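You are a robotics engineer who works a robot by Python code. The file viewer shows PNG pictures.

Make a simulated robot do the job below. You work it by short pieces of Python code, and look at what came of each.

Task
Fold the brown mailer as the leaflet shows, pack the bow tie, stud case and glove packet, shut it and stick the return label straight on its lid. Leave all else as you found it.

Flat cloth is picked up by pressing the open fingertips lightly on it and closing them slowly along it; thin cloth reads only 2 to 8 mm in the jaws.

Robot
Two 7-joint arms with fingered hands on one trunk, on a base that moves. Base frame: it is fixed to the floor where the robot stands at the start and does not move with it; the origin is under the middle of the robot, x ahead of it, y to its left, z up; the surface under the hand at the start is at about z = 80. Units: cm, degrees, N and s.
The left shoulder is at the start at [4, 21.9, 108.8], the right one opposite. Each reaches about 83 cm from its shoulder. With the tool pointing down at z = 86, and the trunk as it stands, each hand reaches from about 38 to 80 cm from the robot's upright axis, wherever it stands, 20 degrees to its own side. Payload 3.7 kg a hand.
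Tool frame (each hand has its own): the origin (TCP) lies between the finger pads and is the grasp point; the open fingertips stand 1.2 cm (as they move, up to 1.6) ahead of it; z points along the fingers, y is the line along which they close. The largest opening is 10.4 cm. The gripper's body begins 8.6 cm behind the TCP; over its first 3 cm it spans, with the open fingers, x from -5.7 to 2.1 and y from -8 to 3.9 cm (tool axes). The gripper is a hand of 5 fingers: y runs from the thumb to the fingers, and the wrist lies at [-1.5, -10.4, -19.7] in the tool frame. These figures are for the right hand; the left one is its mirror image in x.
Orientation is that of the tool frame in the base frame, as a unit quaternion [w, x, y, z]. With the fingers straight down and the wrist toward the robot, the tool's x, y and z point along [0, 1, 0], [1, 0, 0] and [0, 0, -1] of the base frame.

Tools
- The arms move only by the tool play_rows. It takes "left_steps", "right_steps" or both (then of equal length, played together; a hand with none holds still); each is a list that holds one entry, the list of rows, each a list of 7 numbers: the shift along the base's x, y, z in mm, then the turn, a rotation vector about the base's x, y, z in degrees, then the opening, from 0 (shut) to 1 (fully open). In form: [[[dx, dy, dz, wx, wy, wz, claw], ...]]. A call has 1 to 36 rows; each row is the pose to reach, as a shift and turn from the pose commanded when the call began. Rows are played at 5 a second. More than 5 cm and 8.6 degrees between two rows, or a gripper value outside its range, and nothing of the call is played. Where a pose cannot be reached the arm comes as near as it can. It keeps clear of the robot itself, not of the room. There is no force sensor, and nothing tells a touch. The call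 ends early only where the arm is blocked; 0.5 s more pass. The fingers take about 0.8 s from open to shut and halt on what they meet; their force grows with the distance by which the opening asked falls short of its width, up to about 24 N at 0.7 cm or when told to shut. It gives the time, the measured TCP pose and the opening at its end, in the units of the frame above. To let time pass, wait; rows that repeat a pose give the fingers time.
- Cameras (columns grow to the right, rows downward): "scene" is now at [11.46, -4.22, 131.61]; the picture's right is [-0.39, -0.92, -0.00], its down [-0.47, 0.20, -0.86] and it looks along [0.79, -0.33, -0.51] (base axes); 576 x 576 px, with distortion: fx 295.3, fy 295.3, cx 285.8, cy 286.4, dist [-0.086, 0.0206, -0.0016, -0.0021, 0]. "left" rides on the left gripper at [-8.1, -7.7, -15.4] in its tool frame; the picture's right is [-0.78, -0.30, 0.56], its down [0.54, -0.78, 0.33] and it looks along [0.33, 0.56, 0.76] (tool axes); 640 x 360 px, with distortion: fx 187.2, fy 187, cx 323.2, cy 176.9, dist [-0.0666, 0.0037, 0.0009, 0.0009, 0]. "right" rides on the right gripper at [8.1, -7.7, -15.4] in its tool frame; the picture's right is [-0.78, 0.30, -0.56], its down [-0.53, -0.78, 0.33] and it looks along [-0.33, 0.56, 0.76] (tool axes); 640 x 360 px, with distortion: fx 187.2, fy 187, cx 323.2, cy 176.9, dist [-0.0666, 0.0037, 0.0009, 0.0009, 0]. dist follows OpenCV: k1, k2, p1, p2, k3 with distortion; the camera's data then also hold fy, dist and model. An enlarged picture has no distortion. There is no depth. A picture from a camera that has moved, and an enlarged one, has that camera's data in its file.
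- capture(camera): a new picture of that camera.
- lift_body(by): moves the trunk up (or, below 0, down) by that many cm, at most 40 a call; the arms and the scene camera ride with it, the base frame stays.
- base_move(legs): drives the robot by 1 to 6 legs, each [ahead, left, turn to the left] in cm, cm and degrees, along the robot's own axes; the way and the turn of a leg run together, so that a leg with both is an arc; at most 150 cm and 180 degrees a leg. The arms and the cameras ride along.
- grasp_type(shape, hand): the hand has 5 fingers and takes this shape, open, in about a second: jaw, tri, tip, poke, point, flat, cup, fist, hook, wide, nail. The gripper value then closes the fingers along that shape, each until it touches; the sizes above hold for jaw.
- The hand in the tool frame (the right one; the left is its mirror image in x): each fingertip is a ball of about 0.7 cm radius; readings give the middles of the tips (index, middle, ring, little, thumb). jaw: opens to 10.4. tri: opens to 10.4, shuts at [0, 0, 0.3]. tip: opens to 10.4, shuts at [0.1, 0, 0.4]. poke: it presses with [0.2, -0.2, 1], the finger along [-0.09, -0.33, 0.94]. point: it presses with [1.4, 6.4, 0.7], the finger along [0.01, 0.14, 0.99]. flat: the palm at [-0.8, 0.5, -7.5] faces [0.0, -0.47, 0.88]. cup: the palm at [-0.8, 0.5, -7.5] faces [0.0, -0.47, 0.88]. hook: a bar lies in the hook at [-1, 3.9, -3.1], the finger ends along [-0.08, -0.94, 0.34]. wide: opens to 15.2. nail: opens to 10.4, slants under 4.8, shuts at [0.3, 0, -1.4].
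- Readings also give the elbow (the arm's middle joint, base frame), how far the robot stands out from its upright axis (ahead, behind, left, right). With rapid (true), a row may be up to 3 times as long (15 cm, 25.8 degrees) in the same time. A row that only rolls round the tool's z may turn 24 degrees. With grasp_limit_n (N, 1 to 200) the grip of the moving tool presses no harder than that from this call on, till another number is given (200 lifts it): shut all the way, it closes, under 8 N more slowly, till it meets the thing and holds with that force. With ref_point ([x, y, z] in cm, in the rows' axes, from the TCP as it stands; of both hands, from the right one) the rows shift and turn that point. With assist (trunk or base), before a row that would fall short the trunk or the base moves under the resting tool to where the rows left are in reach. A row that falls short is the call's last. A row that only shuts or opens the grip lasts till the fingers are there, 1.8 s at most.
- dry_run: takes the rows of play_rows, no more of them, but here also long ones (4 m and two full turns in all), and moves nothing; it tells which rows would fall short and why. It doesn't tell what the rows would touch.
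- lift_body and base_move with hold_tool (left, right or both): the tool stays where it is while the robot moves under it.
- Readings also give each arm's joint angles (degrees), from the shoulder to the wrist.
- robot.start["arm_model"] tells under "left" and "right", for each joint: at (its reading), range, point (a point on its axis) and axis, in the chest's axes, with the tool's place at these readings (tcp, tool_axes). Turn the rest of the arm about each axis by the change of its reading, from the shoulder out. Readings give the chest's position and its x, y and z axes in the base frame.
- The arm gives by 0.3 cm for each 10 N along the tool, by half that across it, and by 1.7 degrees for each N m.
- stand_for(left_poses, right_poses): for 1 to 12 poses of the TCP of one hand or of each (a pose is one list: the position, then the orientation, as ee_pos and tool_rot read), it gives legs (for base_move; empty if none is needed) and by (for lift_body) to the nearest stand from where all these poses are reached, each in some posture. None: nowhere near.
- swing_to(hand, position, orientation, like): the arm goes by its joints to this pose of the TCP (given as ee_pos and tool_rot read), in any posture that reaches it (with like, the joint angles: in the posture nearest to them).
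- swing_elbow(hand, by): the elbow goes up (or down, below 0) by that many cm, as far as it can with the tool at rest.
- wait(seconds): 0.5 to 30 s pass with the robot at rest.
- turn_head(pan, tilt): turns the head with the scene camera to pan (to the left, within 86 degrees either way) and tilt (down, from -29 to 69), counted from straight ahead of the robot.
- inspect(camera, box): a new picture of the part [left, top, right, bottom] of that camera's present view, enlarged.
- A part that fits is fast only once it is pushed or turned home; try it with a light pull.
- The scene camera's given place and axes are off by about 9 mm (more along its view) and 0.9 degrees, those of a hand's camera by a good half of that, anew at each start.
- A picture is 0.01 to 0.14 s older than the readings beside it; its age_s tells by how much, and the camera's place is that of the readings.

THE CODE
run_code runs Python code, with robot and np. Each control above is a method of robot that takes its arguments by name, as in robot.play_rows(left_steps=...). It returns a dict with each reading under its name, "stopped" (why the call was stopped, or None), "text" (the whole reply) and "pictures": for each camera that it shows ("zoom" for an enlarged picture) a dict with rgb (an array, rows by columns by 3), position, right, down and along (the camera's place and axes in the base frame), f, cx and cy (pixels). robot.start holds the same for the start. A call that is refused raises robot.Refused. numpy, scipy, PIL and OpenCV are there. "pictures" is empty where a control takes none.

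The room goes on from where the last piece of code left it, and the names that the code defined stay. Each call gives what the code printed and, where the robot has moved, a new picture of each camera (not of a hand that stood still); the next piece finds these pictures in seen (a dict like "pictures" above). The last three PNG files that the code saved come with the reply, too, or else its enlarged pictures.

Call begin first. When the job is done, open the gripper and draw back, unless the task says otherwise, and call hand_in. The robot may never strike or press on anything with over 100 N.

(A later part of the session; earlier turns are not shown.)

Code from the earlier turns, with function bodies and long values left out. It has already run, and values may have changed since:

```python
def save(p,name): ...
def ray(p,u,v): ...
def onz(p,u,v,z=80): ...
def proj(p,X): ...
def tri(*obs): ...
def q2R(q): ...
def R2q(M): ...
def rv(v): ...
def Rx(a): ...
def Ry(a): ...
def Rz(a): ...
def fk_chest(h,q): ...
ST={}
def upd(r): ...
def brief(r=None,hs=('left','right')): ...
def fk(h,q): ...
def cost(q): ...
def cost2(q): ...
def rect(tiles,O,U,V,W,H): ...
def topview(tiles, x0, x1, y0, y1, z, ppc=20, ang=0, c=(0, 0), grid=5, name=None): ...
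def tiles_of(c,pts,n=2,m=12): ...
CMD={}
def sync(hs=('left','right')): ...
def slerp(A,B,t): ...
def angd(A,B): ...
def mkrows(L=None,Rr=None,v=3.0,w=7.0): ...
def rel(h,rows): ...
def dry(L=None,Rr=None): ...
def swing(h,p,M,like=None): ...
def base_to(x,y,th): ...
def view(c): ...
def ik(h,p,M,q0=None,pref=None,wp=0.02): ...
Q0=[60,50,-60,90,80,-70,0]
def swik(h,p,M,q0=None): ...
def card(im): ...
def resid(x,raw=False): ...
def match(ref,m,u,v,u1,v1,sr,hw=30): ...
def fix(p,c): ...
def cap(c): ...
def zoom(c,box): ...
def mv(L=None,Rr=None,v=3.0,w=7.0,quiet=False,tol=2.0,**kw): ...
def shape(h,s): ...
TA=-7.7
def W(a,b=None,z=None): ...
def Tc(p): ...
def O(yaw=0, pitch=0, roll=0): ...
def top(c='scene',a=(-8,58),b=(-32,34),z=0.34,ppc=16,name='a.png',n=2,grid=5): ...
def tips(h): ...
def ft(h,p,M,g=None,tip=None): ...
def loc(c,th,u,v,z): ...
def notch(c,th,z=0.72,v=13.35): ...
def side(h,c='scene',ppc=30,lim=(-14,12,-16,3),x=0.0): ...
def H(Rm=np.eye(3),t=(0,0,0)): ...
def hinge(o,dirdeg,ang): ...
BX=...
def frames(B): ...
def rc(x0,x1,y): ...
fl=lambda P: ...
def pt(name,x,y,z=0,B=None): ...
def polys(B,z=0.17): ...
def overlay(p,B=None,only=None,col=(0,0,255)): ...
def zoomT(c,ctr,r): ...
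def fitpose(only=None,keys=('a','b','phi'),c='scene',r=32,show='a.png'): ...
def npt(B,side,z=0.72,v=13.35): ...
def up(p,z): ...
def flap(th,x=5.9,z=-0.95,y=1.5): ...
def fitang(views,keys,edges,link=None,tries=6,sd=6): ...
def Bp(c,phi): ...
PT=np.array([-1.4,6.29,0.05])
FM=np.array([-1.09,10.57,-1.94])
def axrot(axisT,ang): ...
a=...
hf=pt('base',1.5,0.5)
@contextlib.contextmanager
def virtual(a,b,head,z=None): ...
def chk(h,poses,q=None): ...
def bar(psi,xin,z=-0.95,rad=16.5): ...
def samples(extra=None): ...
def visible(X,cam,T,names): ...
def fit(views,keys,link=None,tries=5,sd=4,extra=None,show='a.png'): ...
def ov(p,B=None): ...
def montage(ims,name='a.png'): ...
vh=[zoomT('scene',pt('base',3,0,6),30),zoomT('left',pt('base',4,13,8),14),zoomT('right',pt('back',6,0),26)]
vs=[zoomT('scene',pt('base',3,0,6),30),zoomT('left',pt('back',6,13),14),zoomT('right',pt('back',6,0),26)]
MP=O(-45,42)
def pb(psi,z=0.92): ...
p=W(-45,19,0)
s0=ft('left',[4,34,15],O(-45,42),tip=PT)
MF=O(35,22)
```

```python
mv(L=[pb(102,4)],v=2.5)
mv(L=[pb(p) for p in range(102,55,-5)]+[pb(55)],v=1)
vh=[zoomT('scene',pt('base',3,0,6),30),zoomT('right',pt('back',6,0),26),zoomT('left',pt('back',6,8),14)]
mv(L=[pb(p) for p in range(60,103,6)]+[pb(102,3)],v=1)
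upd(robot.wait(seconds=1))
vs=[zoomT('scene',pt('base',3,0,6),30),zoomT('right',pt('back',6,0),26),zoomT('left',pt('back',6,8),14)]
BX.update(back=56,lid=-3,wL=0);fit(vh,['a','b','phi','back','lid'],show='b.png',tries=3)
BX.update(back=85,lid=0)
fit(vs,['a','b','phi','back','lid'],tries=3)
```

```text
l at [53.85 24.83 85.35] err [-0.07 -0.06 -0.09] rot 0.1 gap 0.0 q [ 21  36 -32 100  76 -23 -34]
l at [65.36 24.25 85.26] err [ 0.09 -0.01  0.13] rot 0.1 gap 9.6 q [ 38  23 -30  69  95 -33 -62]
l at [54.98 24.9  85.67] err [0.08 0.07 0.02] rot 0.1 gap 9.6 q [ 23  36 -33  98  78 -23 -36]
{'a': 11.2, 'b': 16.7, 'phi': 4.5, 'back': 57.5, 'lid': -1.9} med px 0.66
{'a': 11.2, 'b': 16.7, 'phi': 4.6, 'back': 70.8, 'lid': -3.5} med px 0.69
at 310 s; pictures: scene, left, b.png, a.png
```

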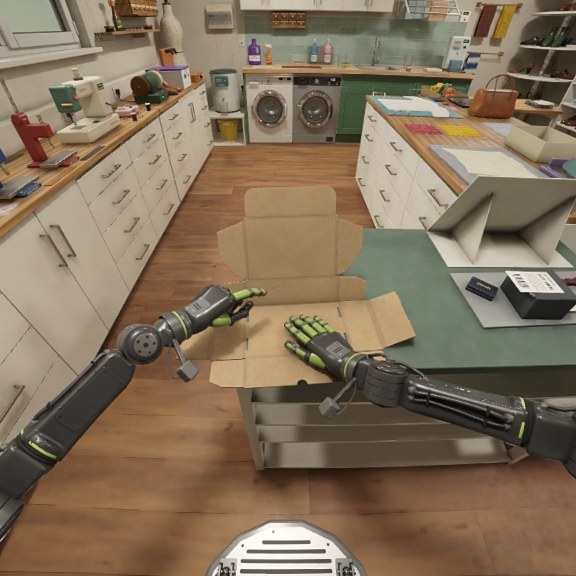

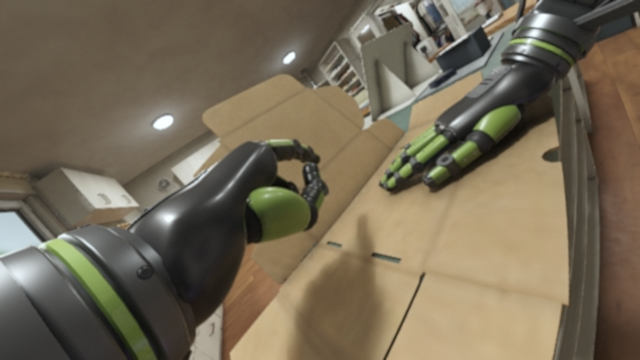

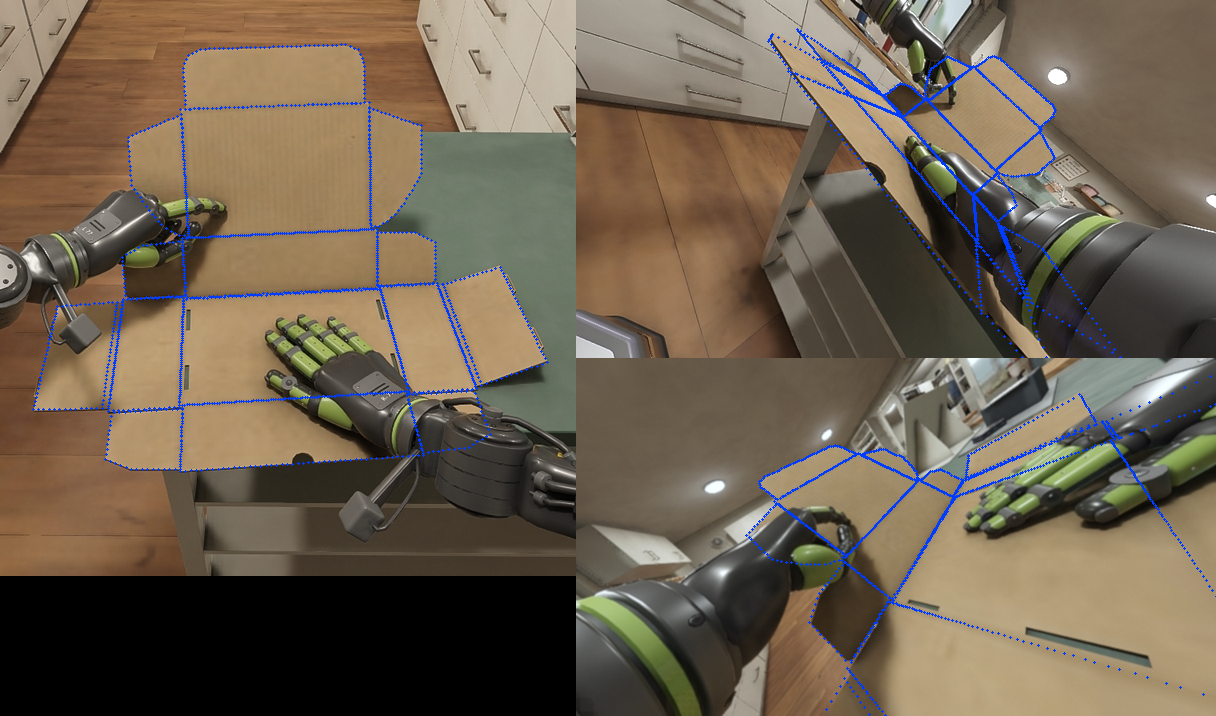

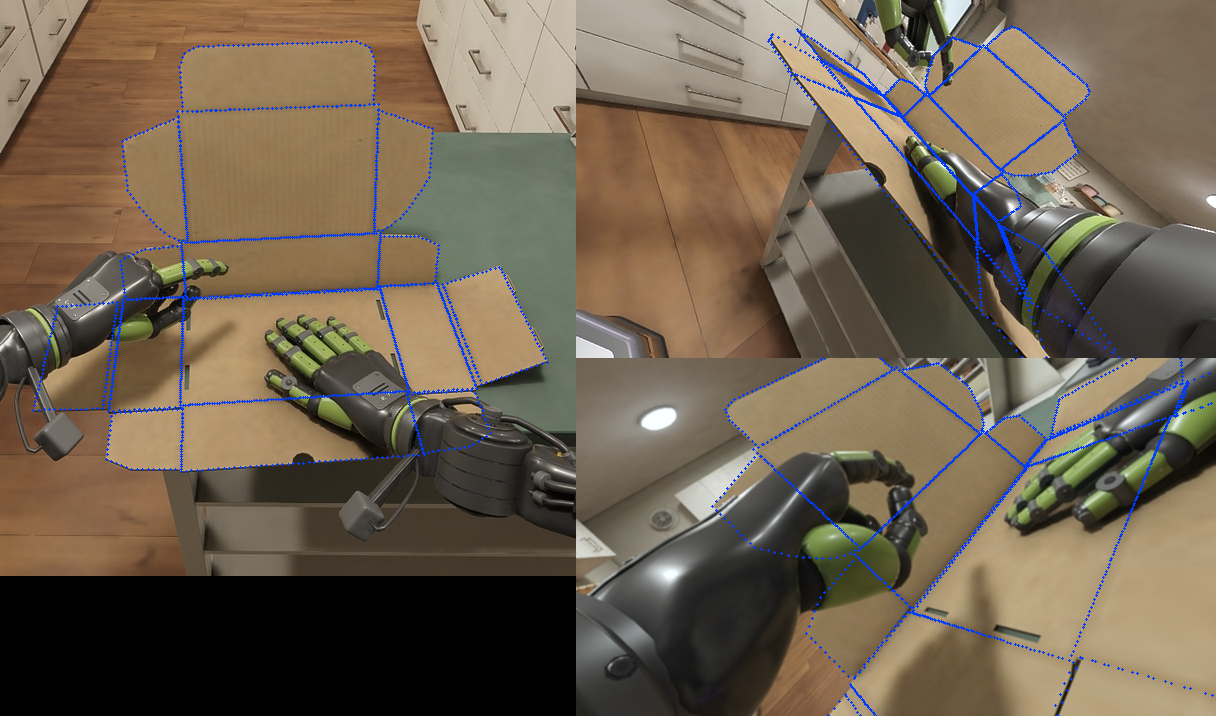

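```python
mv(Rr=[ft('right',up(hf,4),MF,tip=FM),ft('right',[0,0,12],MF,tip=FM)],L=[ft('left',[10,30,13],O(-60,30),tip=PT)])
shape('left','jaw');shape('right','nail')
mv(L=[(None,None,0.7),None,None],Rr=[(None,None,0.44),None,None],quiet=True);TH=np.array(ST['right_fingertips'][4]);print(ST['left_fingertips'],TH)
hl=pt('base',1.0,7.5);MJ=O(-85,1.5)
def fw(th,x=6.0,z=-0.95,y=3.5,pitch=None): return ft('right',pt('front',x,y,z,dict(BX,front=th)),O(8,28-th*0.11 if pitch is None else pitch),tip=TH)
chk('left',[(W(up(hl,1)),MJ)]);chk('right',[fw(0,8.6,-1.5),fw(120)])
mv(L=[(W(up(hl,9)),MJ),(W(up(hl,2.5)),MJ)],Rr=[fw(0,8.6,8),fw(0,8.6,2)])
mv(L=[(W(up(hl,1.05)),MJ)],Rr=[fw(0,8.6,-1.5),fw(0,6.0,-1.5)],v=0.9);print(tips('left')[:,2])
mv(Rr=[fw(t) for t in range(0,91,6)],v=0.9)
```

```text
l at [53.74 32.08 89.87] err [-0.01 -0.23 -0.03] rot 0.3 gap 9.6 q [ 34  47 -31  94 100 -50 -48]
r at [32.02 -4.86 86.15] err [-0.02  0.01 -0.09] rot 0.3 gap 0.01 q [ 41  90 -76 136   5 -17  67]
left jaw 9.71 [[-0.62, 5.72, 0.27], [1.12, 5.53, 0.47], [2.78, 4.85, 0.24], [4.26, 4.93, -1.48], [-0.15, -5.57, 0.37]]
right nail 9.38 [[0.03, 6.01, 0.24], [-0.87, -0.26, -4.19], [-2.49, -0.71, -4.94], [-3.74, -0.73, -5.74], [0.96, -5.31, 0.43]]
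[[-0.55, 4.34, 0.38], [1.09, 4.36, 0.44], [2.75, 4.54, 0.05], [4.33, 4.57, -1.36], [0.01, -4.35, 0.27]] [ 0.09 -3.01 -1.46]
l [ 60  19 -57  60  86 -71 -58] 0.0 0.0 elbow [-14.  49.  20.] wrist [12. 35. 20.]
r [ 12  28 -54 121 -27 -65  60] 0.0 0.0 elbow [-34. -17.   6.] wrist [-19.   8.  11.]
r [ 26   6 -31 107  -2 -78  26] 0.0 0.0 elbow [-25.  -6.   7.] wrist [-5. 10. 22.]
l at [55.53 20.71 82.58] err [ 0.17 -0.07  0.08] rot 0.2 gap 7.39 q [ 60  19 -55  62  86 -73 -56]
r at [41.3  10.69 82.24] err [ 0.22  0.04 -0.05] rot 0.3 gap 4.59 q [ 40  36 -81 126 -19 -80  80]
l at [55.5  20.68 81.66] err [ 0.14 -0.1   0.61] rot 0.6 gap 7.32 q [ 60  19 -56  61  85 -72 -57]
r at [43.71 10.55 78.72] err [ 0.03  0.05 -0.07] rot 0.3 gap 4.59 q [ 39  35 -82 117 -21 -73  83]
[1.35 1.29 1.68 3.13 1.3 ]
r at [48.8  10.24 85.74] err [0.11 0.01 0.02] rot 0.2 gap 4.49 q [ 53  32 -74 115   9 -77  70]
at 326 s; pictures: scene, right, left
```

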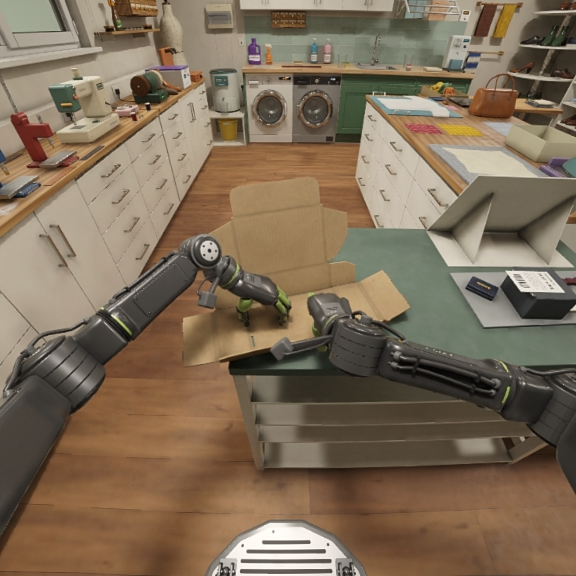

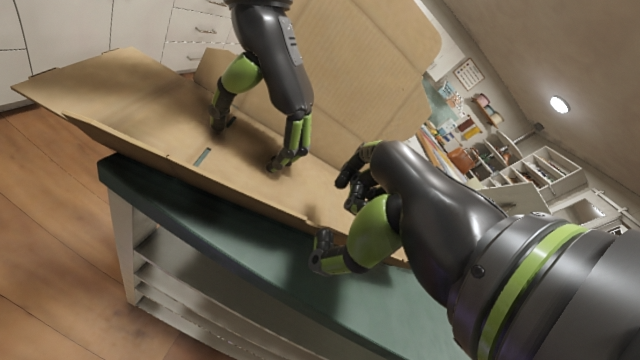

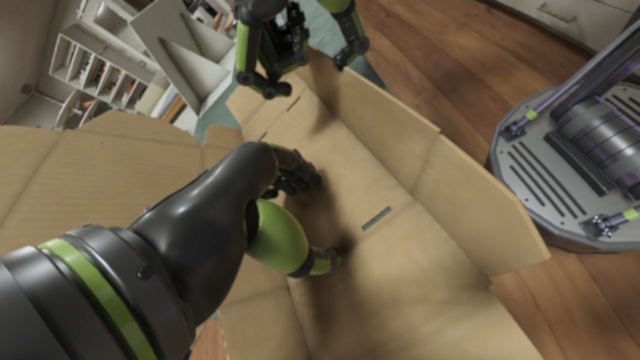

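```python
print(tips('left'),tips('right')[[0,4]])
vs=[zoomT('scene',pt('base',3,0,6),30),zoomT('right',pt('base',-3,6,3),16),zoomT('left',pt('base',-3,4,2),12)]
BX.update(a=12.5,b=16,phi=13,front=62)
fit(vs,['a','b','phi','back','front'],tries=6)
```

```text
[[11.46 20.03  1.29]
 [13.11 20.13  1.41]
 [14.88 19.84  1.67]
 [16.45 19.92  3.13]
 [11.66 28.16  1.16]] [[ 8.92 13.34  8.02]
 [ 3.22 12.54  6.31]]
{'a': 14.0, 'b': 16.4, 'phi': 15.5, 'back': 72.3, 'front': 56.2} med px 1.21
at 326 s; pictures: a.png
```

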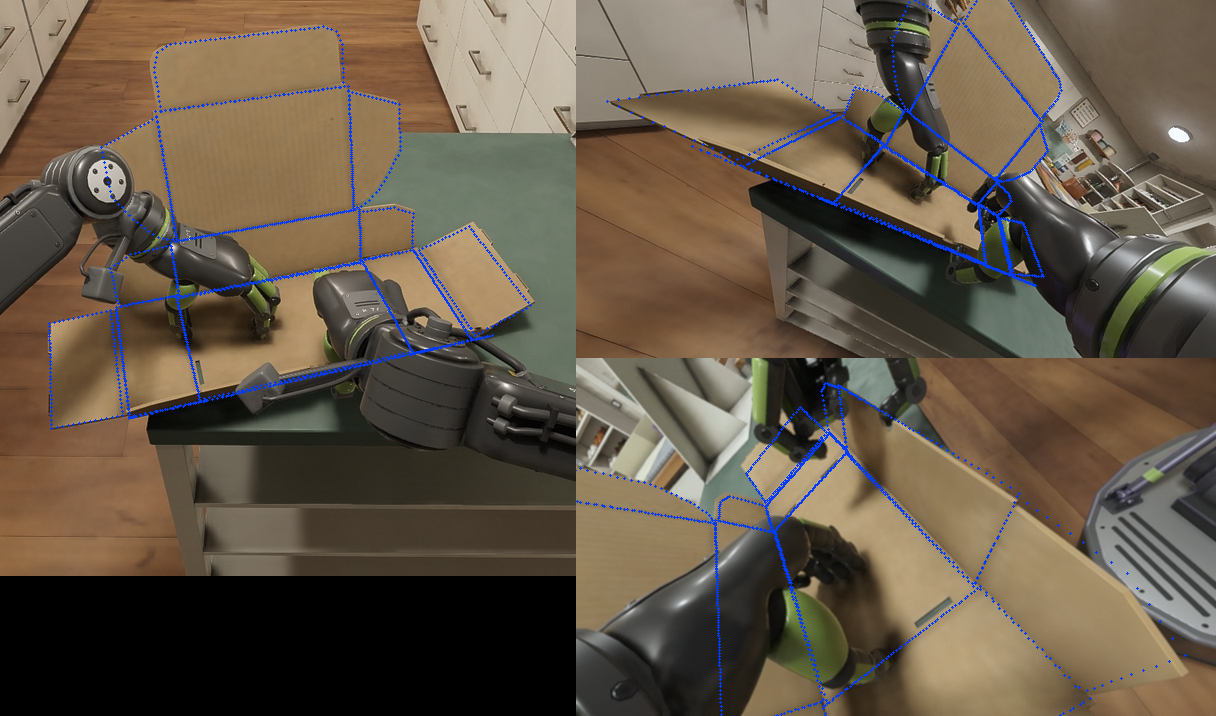

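```python
Mn=CMD['right'][1];t=tips('right')[4]
mv(Rr=[ft('right',t+[-3,0,0],Mn,tip=TH),ft('right',t+[-8,-2,4],Mn,tip=TH)],L=[(W(up(hl,6)),MJ),(W(12,32,12),O(-75,20))],v=1.5)
shape('left','poke');upd(robot.wait(seconds=0.6))
vs=[zoomT('scene',pt('base',3,0,6),30),zoomT('right',pt('base',-3,6,3),16),zoomT('left',pt('base',-3,4,2),14)]
BX.update(front=35)
fit(vs,['a','b','phi','back','front'],tries=5,sd=8)
```

```text
l at [56.66 28.45 92.09] err [-0.12  0.02  0.09] rot 0.3 gap 7.16 q [ 55  35 -40  75  99 -70 -54]
r at [40.69  9.41 89.89] err [0.1  0.07 0.03] rot 0.1 gap 4.55 q [ 52  38 -73 135  10 -91  73]
left poke 0.01 [[-0.16, 0.32, 0.41], [1.04, -0.43, -4.1], [2.52, -0.69, -5.24], [3.84, -0.85, -5.61], [-1.2, -0.03, -3.64]]
{'a': 14.2, 'b': 16.9, 'phi': 15.9, 'back': 74.9, 'front': 34.0} med px 0.59
at 331 s; pictures: scene, right, left, a.png
```

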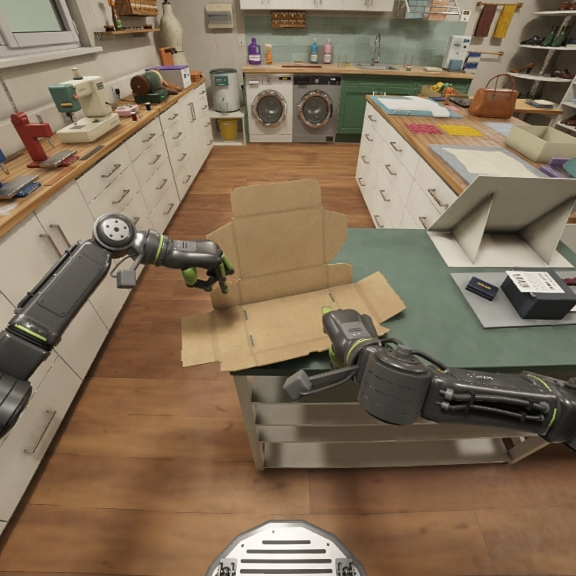

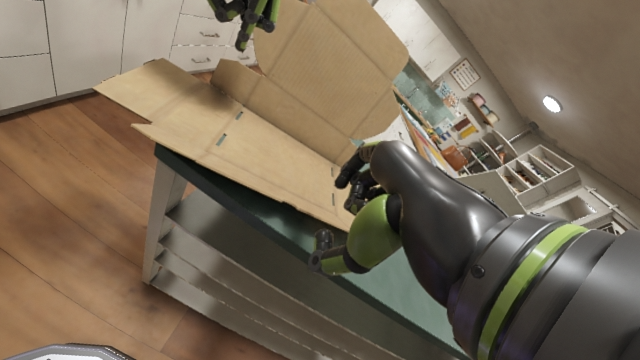

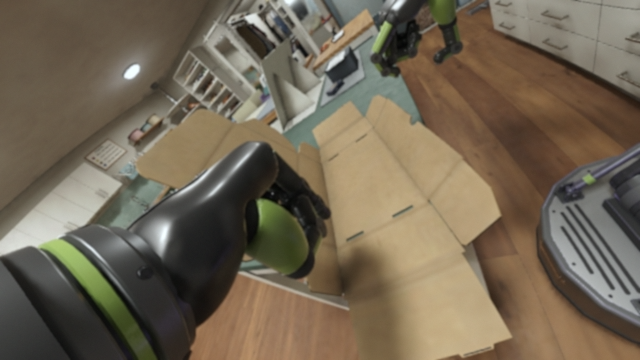

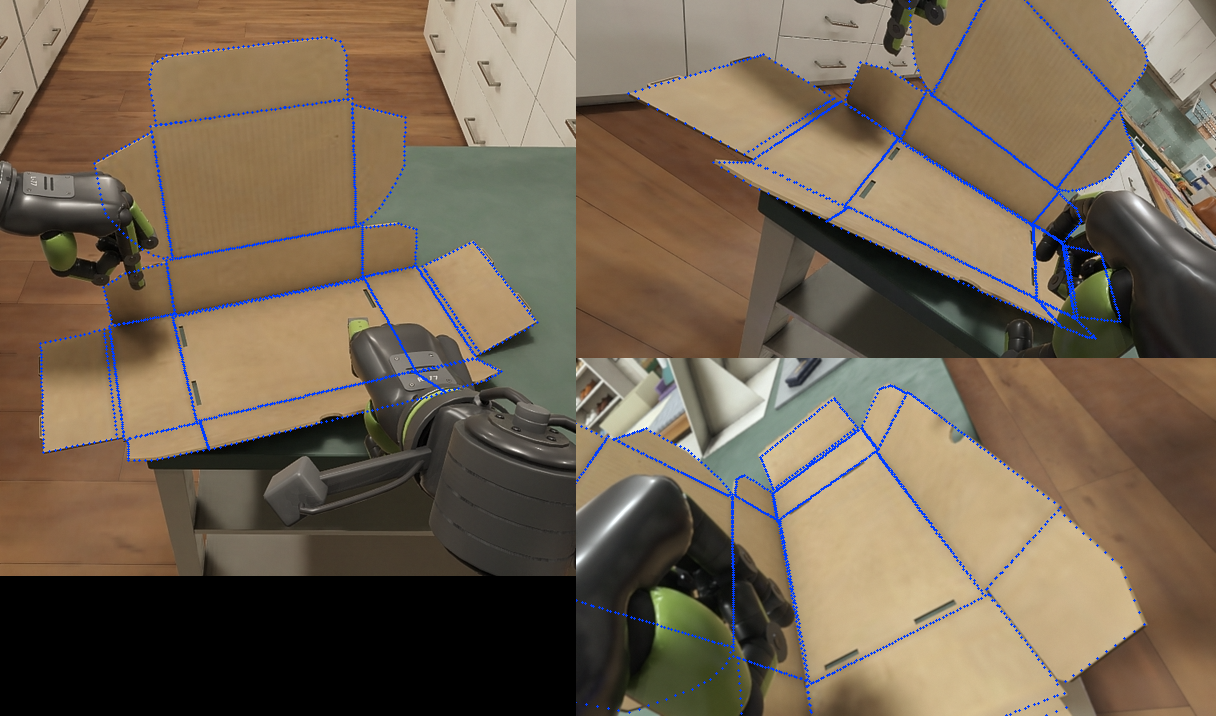

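```python
hl=pt('base',1.3,2.5);MLp=O(-84+BX['phi'],33)
def fw(th,x=5.8,z=-0.95,y=1.8,pitch=None): return ft('right',pt('front',x,y,z,dict(BX,front=th)),O(BX['phi']-8,28-th*0.11 if pitch is None else pitch),tip=TH)
chk('left',[ft('left',up(hl,1),MLp)]);chk('right',[fw(34,8.6,-1.5),fw(120)])
mv(L=[ft('left',up(hl,11),MLp),ft('left',up(hl,2),MLp)],Rr=[fw(30,9.5,0),fw(30,8.6,-1.3)],v=2)
mv(L=[ft('left',up(hl,0.55),MLp)],Rr=[fw(30)],v=0.9);print(tips('left')[0])
mv(Rr=[fw(t) for t in range(34,71,4)],v=0.9)
vs=[zoomT('scene',pt('base',3,0,6),30),zoomT('right',pt('base',-3,6,3),16),zoomT('left',pt('base',-3,4,2),14)]
BX.update(front=68);Bold=dict(BX)
fit(vs,['a','b','phi','back','front'],tries=3)
```

```text
l [ 41  13 -29  61  90 -55 -70] 0.0 0.0 elbow [-19.  47.  12.] wrist [ 9. 39. 12.]
r [ 25  29 -53 122 -10 -72  55] 0.0 0.0 elbow [-28. -17.   9.] wrist [-14.   7.  17.]
r [ 30   5 -31  98  -1 -75  26] 0.0 0.0 elbow [-23.  -5.   8.] wrist [-2. 10. 21.]
l at [58.   15.97 82.17] err [-0.09 -0.08 -0.03] rot 0.2 gap 0.01 q [ 43  18 -39  64  98 -49 -67]
r at [45.2   9.2  83.42] err [0.07 0.16 0.14] rot 0.5 gap 4.55 q [ 46  38 -78 122  -7 -75  78]
l at [57.96 15.91 81.11] err [-0.13 -0.14  0.36] rot 0.4 gap 0.01 q [ 43  17 -38  62  98 -49 -70]
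r at [47.78  9.66 82.29] err [0.07 0.25 0.11] rot 0.4 gap 4.55 q [ 46  35 -77 115  -6 -71  77]
[14.72 19.48  0.87]
r at [50.37  9.9  84.85] err [ 0.08  0.12 -0.12] rot 0.3 gap 4.55 q [ 53  32 -75 112   6 -73  72]
{'a': 14.5, 'b': 16.9, 'phi': 16.4, 'back': 73.6, 'front': 65.9} med px 0.85
at 338 s; pictures: scene, right, left, a.png
```

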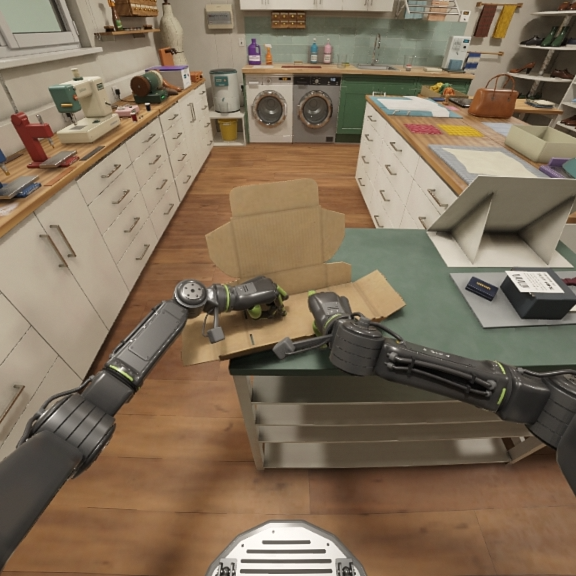

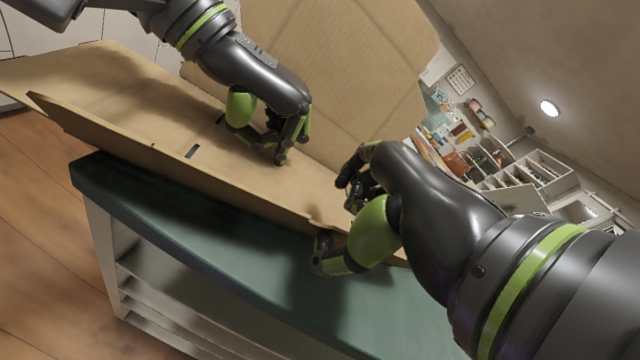

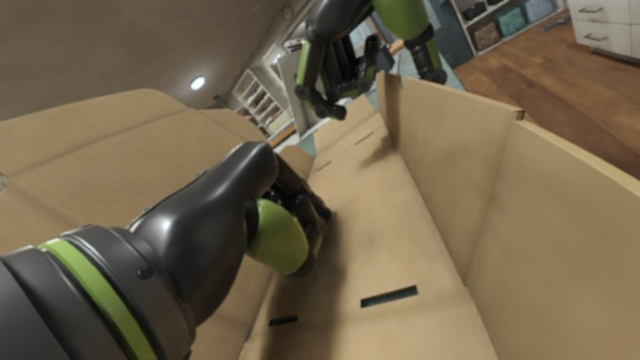

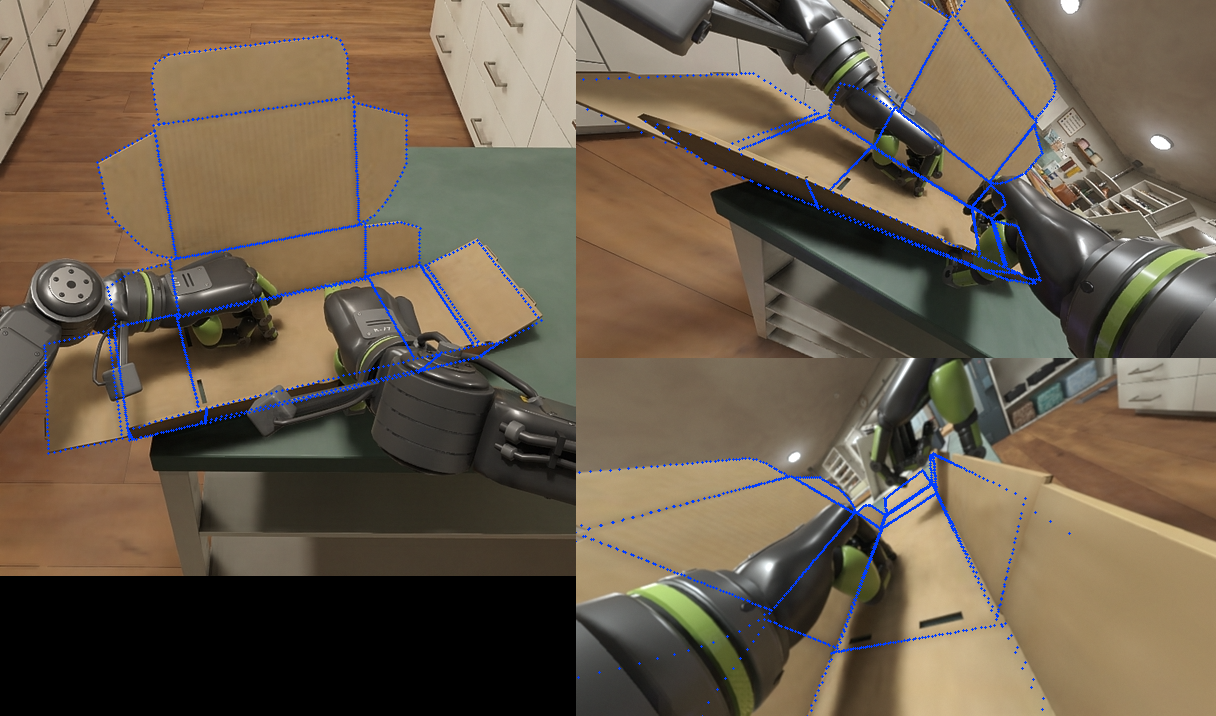

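```python
MLp=O(-84+BX['phi'],24)
mv(L=[ft('left',up(hl,0.55),MLp)],w=3)
mv(Rr=[fw(t) for t in range(70,119,4)],v=0.9)
vh=[zoomT('scene',pt('base',3,0,6),30),zoomT('right',pt('base',-3,6,3),16),zoomT('left',pt('base',-5,4,2),14)]
mv(Rr=[fw(t) for t in range(114,60,-6)],v=0.9)
upd(robot.wait(seconds=1))
vs=[zoomT('scene',pt('base',3,0,6),30),zoomT('right',pt('base',-3,6,3),16),zoomT('left',pt('base',-5,4,2),14)]
BX.update(front=112);fit(vh,['a','b','phi','front'],tries=3,show='b.png')
BX.update(front=85);fit(vs,['a','b','phi','back','front'],tries=3)
```

```text
l at [58.08 16.11 81.29] err [-0.01  0.09  0.51] rot 0.5 gap 0.01 q [ 48  18 -44  64  90 -50 -57]
r at [55.37 10.71 85.4 ] err [0.09 0.23 0.29] rot 0.3 gap 4.58 q [ 59  26 -73  98  17 -69  65]
r at [50.55  9.74 84.77] err [ 0.28  0.04 -0.01] rot 0.3 gap 4.59 q [ 52  32 -74 112   5 -72  71]
{'a': 15.8, 'b': 17.2, 'phi': 20.0, 'front': 103.1} med px 0.95
{'a': 16.0, 'b': 17.3, 'phi': 20.4, 'back': 75.9, 'front': 64.9} med px 0.73
at 345 s; pictures: scene, left, b.png, a.png
```

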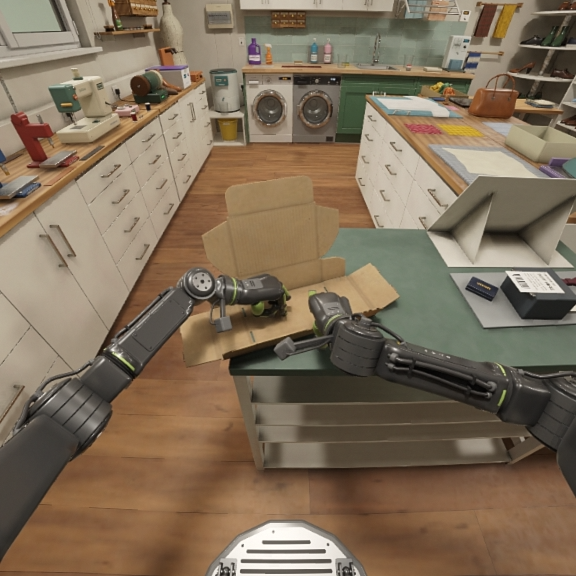

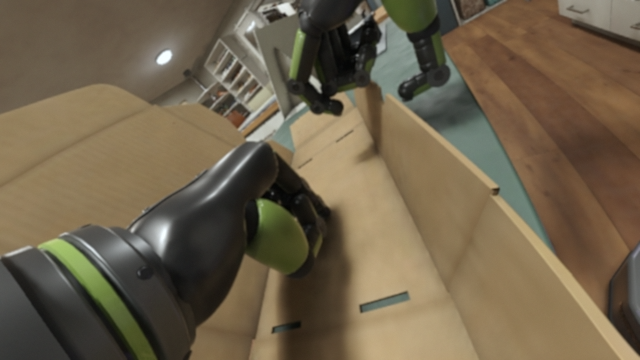

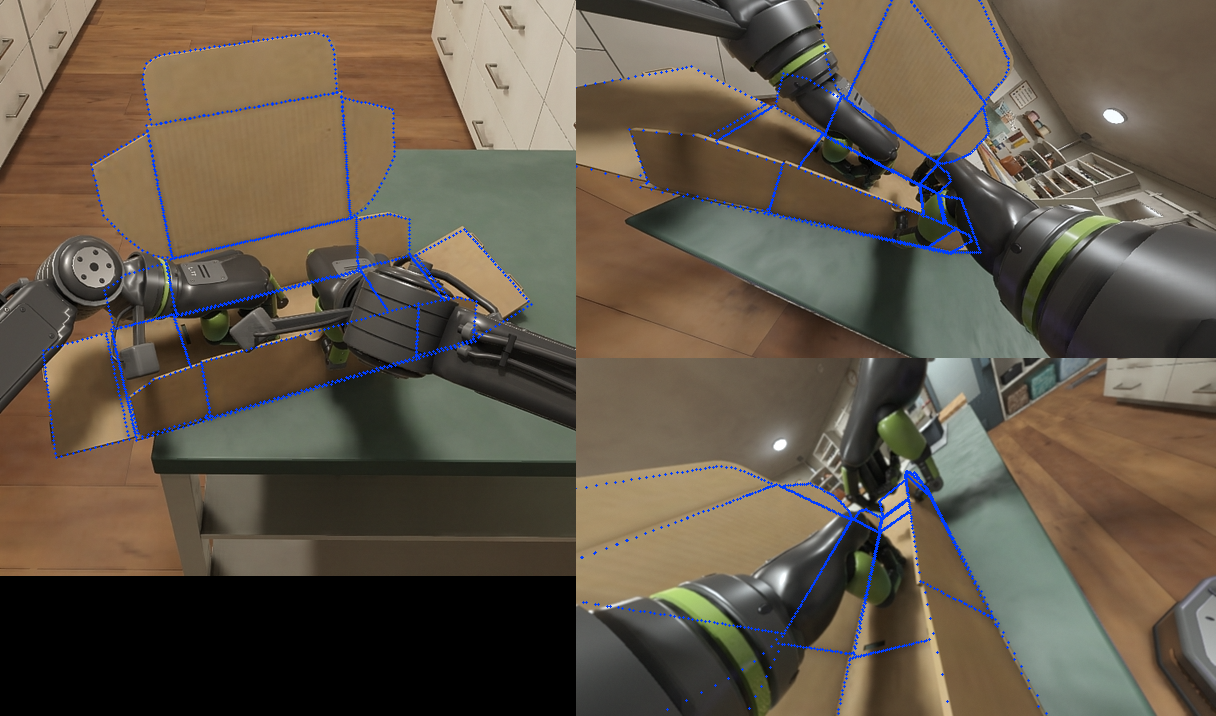

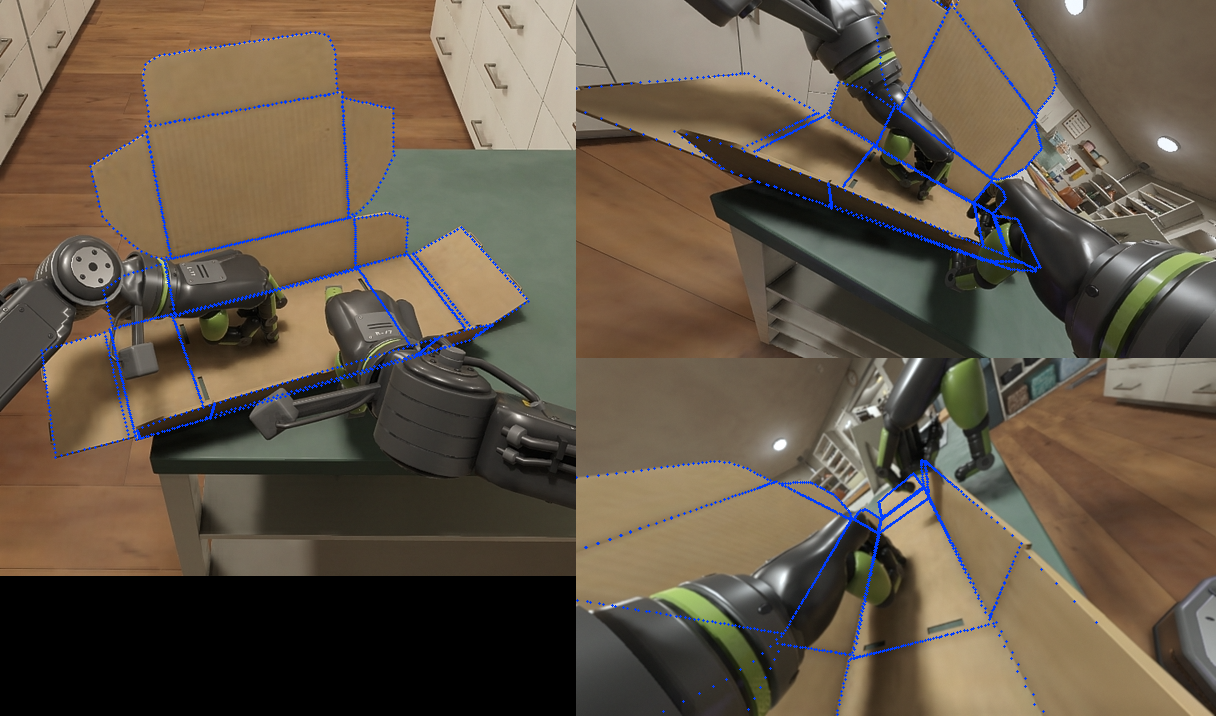

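```python
mv(L=[ft('left',up(hl,2.5),MLp)],v=1.5,quiet=True)
hl=pt('base',1.3,2.2);MLp=O(-88+BX['phi'],31)
mv(L=[ft('left',up(hl,2.5),MLp)],Rr=[fw(60,5.8,-1.2,1.2)],v=1.5,quiet=True)
mv(L=[ft('left',up(hl,0.45),MLp)],v=0.9)
mv(Rr=[fw(t,5.9,y=1.2) for t in range(66,127,7)]+[fw(126,5.9,y=1.2)],v=1.2)
def V3(): return [zoomT('scene',pt('base',3,0,6),30),zoomT('right',pt('base',-3,6,3),16),zoomT('left',pt('base',-5,4,2),14)]
vh=V3();t1=ST['time_s']
upd(robot.wait(seconds=8))
vh2=V3()
mv(Rr=[fw(t,5.9,y=1.2) for t in range(120,66,-7)],v=1.2)
upd(robot.wait(seconds=1));vs=V3()
BX.update(front=118);fit(vh,['a','b','phi','front'],tries=3,show=None)
fit(vh2,['a','b','phi','front'],tries=2,show='b.png')
BX.update(front=85);fit(vs,['a','b','phi','back','front'],tries=3)
```

```text
l at [59.67 15.99 81.14] err [-0.09 -0.01  0.48] rot 0.4 gap 0.01 q [ 46  15 -38  56  97 -51 -71]
r at [57.76 11.32 85.11] err [0.13 0.05 0.29] rot 0.4 gap 4.55 q [ 62  24 -74  91  22 -63  59]
r at [52.38 10.18 85.14] err [0.08 0.12 0.03] rot 0.2 gap 4.59 q [ 55  32 -74 108  10 -66  67]
{'a': 16.7, 'b': 17.5, 'phi': 22.4, 'front': 118.4} med px 0.93
{'a': 16.7, 'b': 17.4, 'phi': 22.4, 'front': 120.4} med px 0.8
{'a': 16.8, 'b': 17.5, 'phi': 22.5, 'back': 76.7, 'front': 91.3} med px 0.57
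at 361 s; pictures: scene, right, left, b.png, a.png
```

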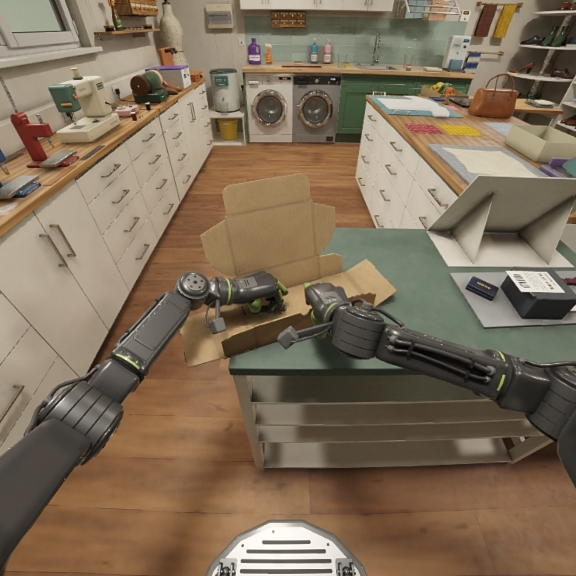

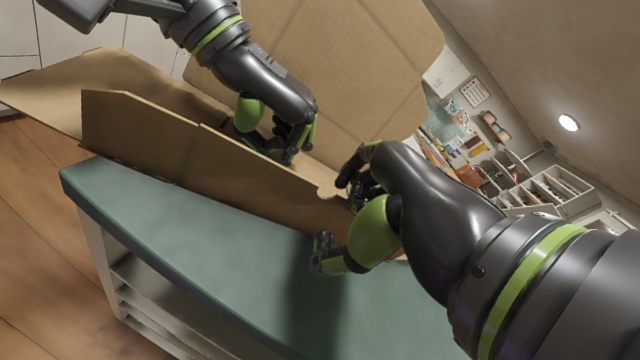

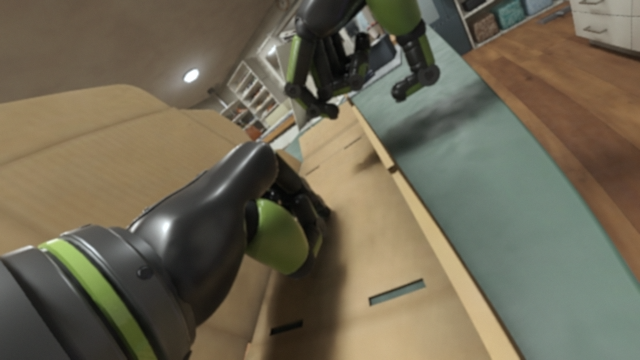

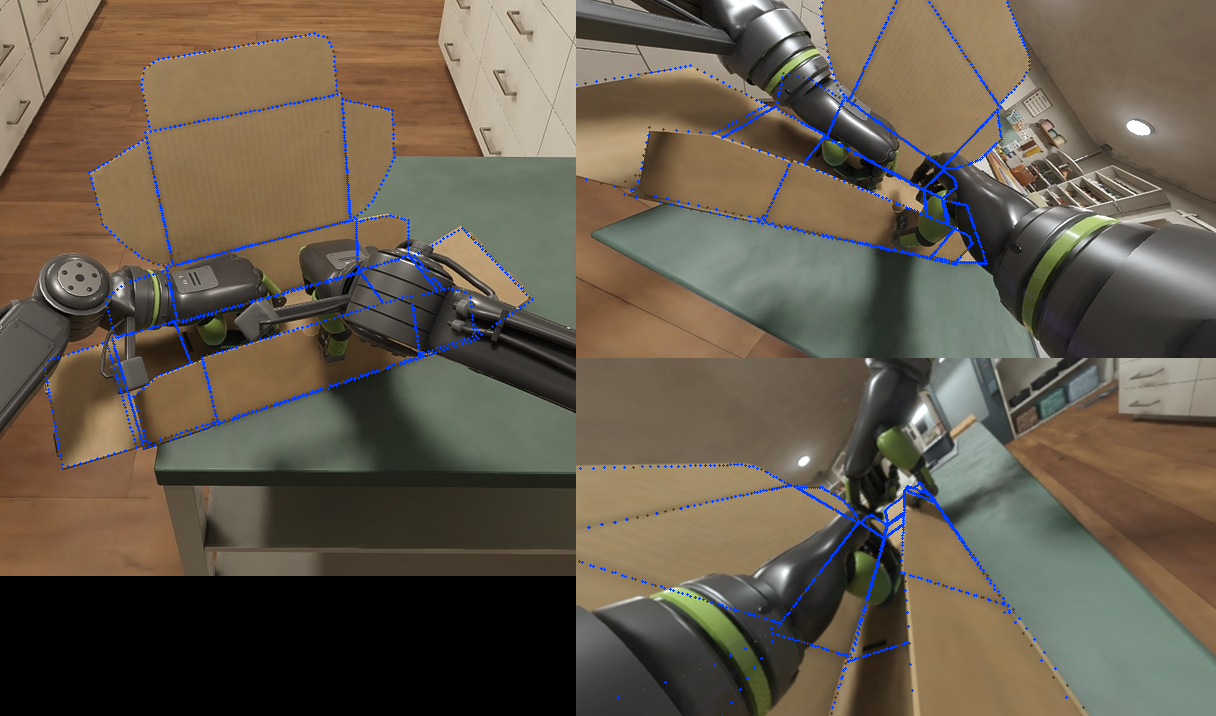

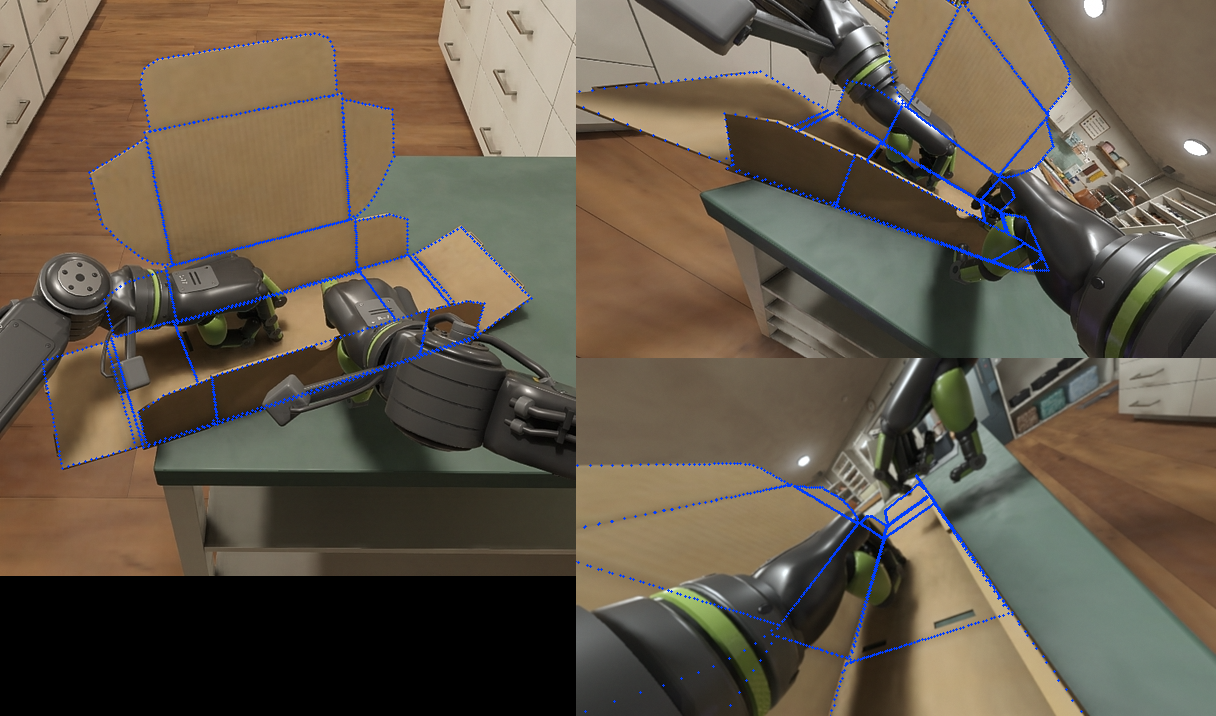

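```python
Mn=CMD['right'][1];t=tips('right')[4]
mv(Rr=[ft('right',t+[0,0,6],Mn,tip=TH),ft('right',[12,2,14],O(70,25),tip=TH)],L=[ft('left',up(hl,3),MLp),ft('left',up(pt('base',0.5,6),3),O(-88+BX['phi'],27))],v=2,quiet=True)
shape('right','poke');upd(robot.wait(seconds=0.5))
def two(B,z,y=6,pitch=27): return ft('left',up(pt('base',0.5,y,0,B),z),O(-88+B['phi'],pitch)),ft('right',up(pt('base',0.5,-y,0,B),z),O(85+B['phi'],pitch))
B2=dict(BX,a=13.5,b=14,phi=0)
chk('right',[two(BX,1)[1],two(B2,1)[1]]);chk('left',[two(B2,1)[0]])
mv(Rr=[two(BX,12)[1],two(BX,3)[1]],quiet=True)
a=two(BX,0.7);mv(L=[a[0]],Rr=[a[1]],v=0.8)
a=two(B2,0.7);mv(L=[a[0]],Rr=[a[1]],v=0.4,w=1.5)
a=two(B2,4);mv(L=[a[0]],Rr=[a[1]],v=1.2,quiet=True)
BX.update(B2);vs=V3();fit(vs,['a','b','phi','back','front'],tries=3)
```

```text
right poke 0.0 [[0.19, 0.44, 0.43], [-0.88, -0.29, -4.26], [-2.43, -0.71, -5.05], [-3.91, -0.87, -5.7], [1.03, 0.07, -3.93]]
r [  72    5  -67    8  126  -83 -113] 3.89 13.6 elbow [-10.  -4.  25.] wrist [18. -5. 17.]
r [ 51  12 -13  40  82 -86 -89] 0.0 0.0 elbow [-15.  -9.  16.] wrist [ 14. -11.  14.]
l [ 54   4 -19  35  82 -80 -88] 0.0 0.0 elbow [-14.  42.  17.] wrist [15. 38. 14.]
NOTE: ['right hand out of reach, approached as far as the arm can: row 4 (row 4: the arm is stretched; short by 0.6 cm and 2.0 degrees)']
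STOPPED None ['right']
r [59.26  5.47 93.11] y [0.07 0.89 0.44] z [ 0.03  0.44 -0.9 ] gap 0.0 q [81.4, 7.5, -70.2, 5.9, 133.6, -91.6, -98.1]
Traceback (most recent call last):
  File "code56", line 7, in <module>
    mv(Rr=[two(BX,12)[1],two(BX,3)[1]],quiet=True)
    ~~^^^^^^^^^^^^^^^^^^^^^^^^^^^^^^^^^^^^^^^^^^^^
  File "code20", line 21, in mv
    print('STOPPED',r.get('stopped'),bad);sync(list(out));brief(hs=list(out));raise RuntimeError('stopped')
                                                                              ^^^^^^^^^^^^^^^^^^^^^^^^^^^^^
RuntimeError: stopped
at 368 s; pictures: scene, right, left
```

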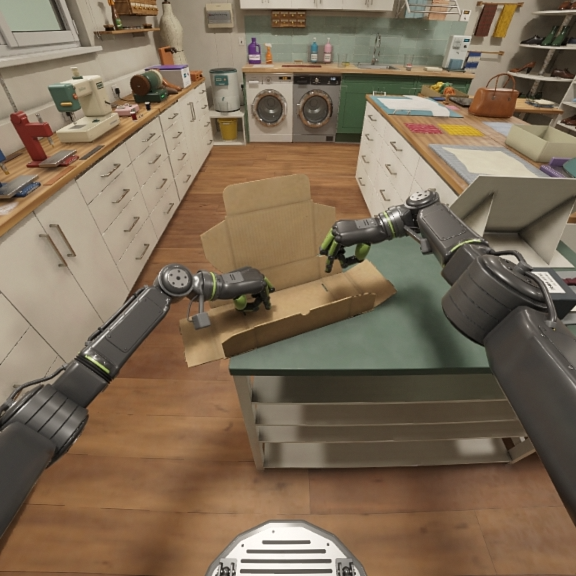

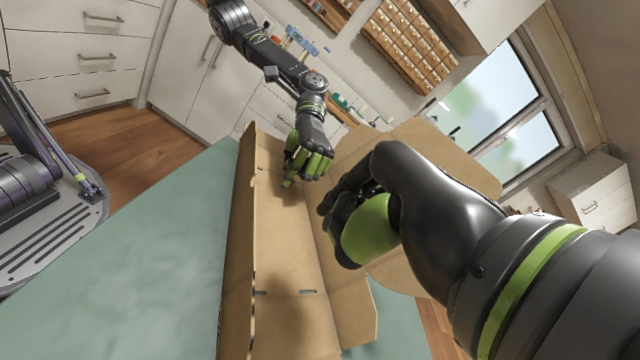

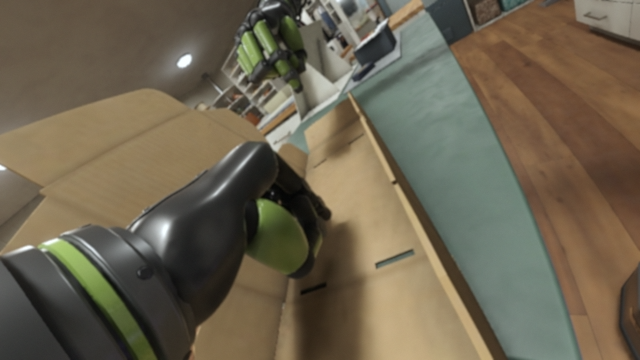

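```python
_mv=mv
def mv(L=None,Rr=None,v=3.0,w=7.0,check=True,**kw):
    if check:
        out=mkrows(L,Rr,v,w);n=len(next(iter(out.values())));ii=np.unique(np.linspace(0,n-1,min(n,36)).round().astype(int))
        r=robot.dry_run(**{h+'_steps':rel(h,[out[h][i] for i in ii]) for h in out})
        if 'every row is in reach' not in r['text']: print('DRY:',r['text'][:700]);raise RuntimeError('not in reach, nothing moved')
    return _mv(L,Rr,v,w,**kw)
def base_T(a,b,head=0,hold=None):
    x0,y0,t0=ST['robot x, y, heading'];p=W(a,b,0);th=TA+head;legs=[]
    if abs(th-t0)>0.7: legs.append([0,0,float(th-t0)])
    else: th=t0
    d=Rz(-th)@np.array([p[0]-x0,p[1]-y0,0])
    if np.linalg.norm(d)>0.3: legs.append([float(d[0]),float(d[1]),0])
    r=upd(robot.base_move(legs=legs,**({'hold_tool':hold} if hold else {})));sync();x0,y0,t0=ST['robot x, y, heading'];print('base',r.get('stopped'),Tc([x0,y0,80])[:2],round(t0-TA,1))
base_T(-36,15,0,'both');upd(robot.turn_head(pan=0,tilt=50))
mv(Rr=[two(BX,12)[1],two(BX,3)[1]],L=[two(BX,3)[0]],quiet=True)
a=two(BX,0.7);mv(L=[a[0]],Rr=[a[1]],v=0.8)
a=two(B2,0.7);mv(L=[a[0]],Rr=[a[1]],v=0.4,w=1.5)
a=two(B2,4);mv(L=[a[0]],Rr=[a[1]],v=1.2,quiet=True)
BX.update(B2);vs=V3();fit(vs,['a','b','phi','back','front'],tries=3)
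```

```text
base None [-44.71  18.43] 0.0
DRY: right hand would fall short: row 1, 2, 3, 4, 5, 6 (row 1: the arm is stretched; short by 1.1 cm and 5.0 degrees; no clear posture reaches the last pose from here; it does with the base 20.0 cm ahead and 0.0 to the left; with assist the robot looks for a place from which the rows are in reach)
left fingertips at the last pose, as now bent (base frame): [[58.6, 19.5, 83.0], [59.0, 22.3, 87.3], [60.4, 23.4, 87.9], [61.4, 24.2, 88.4], [57.6, 21.6, 86.8]]
right fingertips at the last pose, as now bent (base frame): [[61.4, 7.8, 83.1], [62.9, 5.3, 87.3], [64.6, 5.0, 87.9], [65.9, 4.7, 88.5], [61.4, 5.4, 86.8]]
Traceback (most recent call last):
  File "code57", line 16, in <module>
    mv(Rr=[two(BX,12)[1],two(BX,3)[1]],L=[two(BX,3)[0]],quiet=True)
    ~~^^^^^^^^^^^^^^^^^^^^^^^^^^^^^^^^^^^^^^^^^^^^^^^^^^^^^^^^^^^^^
  File "code57", line 6, in mv
    if 'every row is in reach' not in r['text']: print('DRY:',r['text'][:700]);raise RuntimeError('not in reach, nothing moved')
                                                                               ^^^^^^^^^^^^^^^^^^^^^^^^^^^^^^^^^^^^^^^^^^^^^^^^^
RuntimeError: not in reach, nothing moved
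at 370 s; pictures: scene
```

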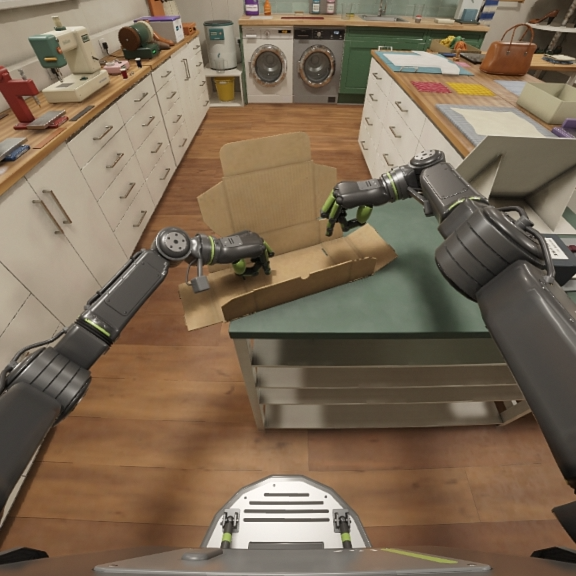

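```python
mv(Rr=[ft('right',[14,8,14],O(70,25))],quiet=True)
base_T(-36,15,0,'both');print(tips('left')[0],tips('right')[0])
mv(Rr=[two(BX,12)[1],two(BX,3)[1]],L=[two(BX,3)[0]],quiet=True)
a=two(BX,0.7);mv(L=[a[0]],Rr=[a[1]],v=0.8)
a=two(B2,0.7);mv(L=[a[0]],Rr=[a[1]],v=0.4,w=1.5)
a=two(B2,4);mv(L=[a[0]],Rr=[a[1]],v=1.2,quiet=True)
BX.update(B2);vs=V3();fit(vs,['a','b','phi','back','front'],tries=3)
```

```text
base None [-35.78  15.22] 0.2
[14.7  23.18  2.94] [13.67  8.06 14.08]
DRY: right hand would fall short: row 1, 2, 3 (row 1: joint 4 at its end (1 is at the shoulder); short by 0.8 cm and 0.0 degrees; the last pose is in reach with the trunk moved by -5.0 cm; with assist the robot looks for a place from which the rows are in reach)
left fingertips at the last pose, as now bent (base frame): [[58.6, 19.6, 80.6], [59.0, 22.4, 84.9], [60.4, 23.4, 85.5], [61.4, 24.3, 86.0], [57.6, 21.6, 84.4]]
right fingertips at the last pose, as now bent (base frame): [[61.7, 7.8, 80.8], [63.2, 5.3, 85.0], [64.9, 5.0, 85.6], [66.2, 4.7, 86.1], [61.7, 5.4, 84.5]]
Traceback (most recent call last):
  File "code58", line 4, in <module>
    a=two(BX,0.7);mv(L=[a[0]],Rr=[a[1]],v=0.8)
                  ~~^^^^^^^^^^^^^^^^^^^^^^^^^^
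  File "code57", line 6, in mv
    if 'every row is in reach' not in r['text']: print('DRY:',r['text'][:700]);raise RuntimeError('not in reach, nothing moved')
                                                                               ^^^^^^^^^^^^^^^^^^^^^^^^^^^^^^^^^^^^^^^^^^^^^^^^^
RuntimeError: not in reach, nothing moved
at 377 s; pictures: scene, right
```

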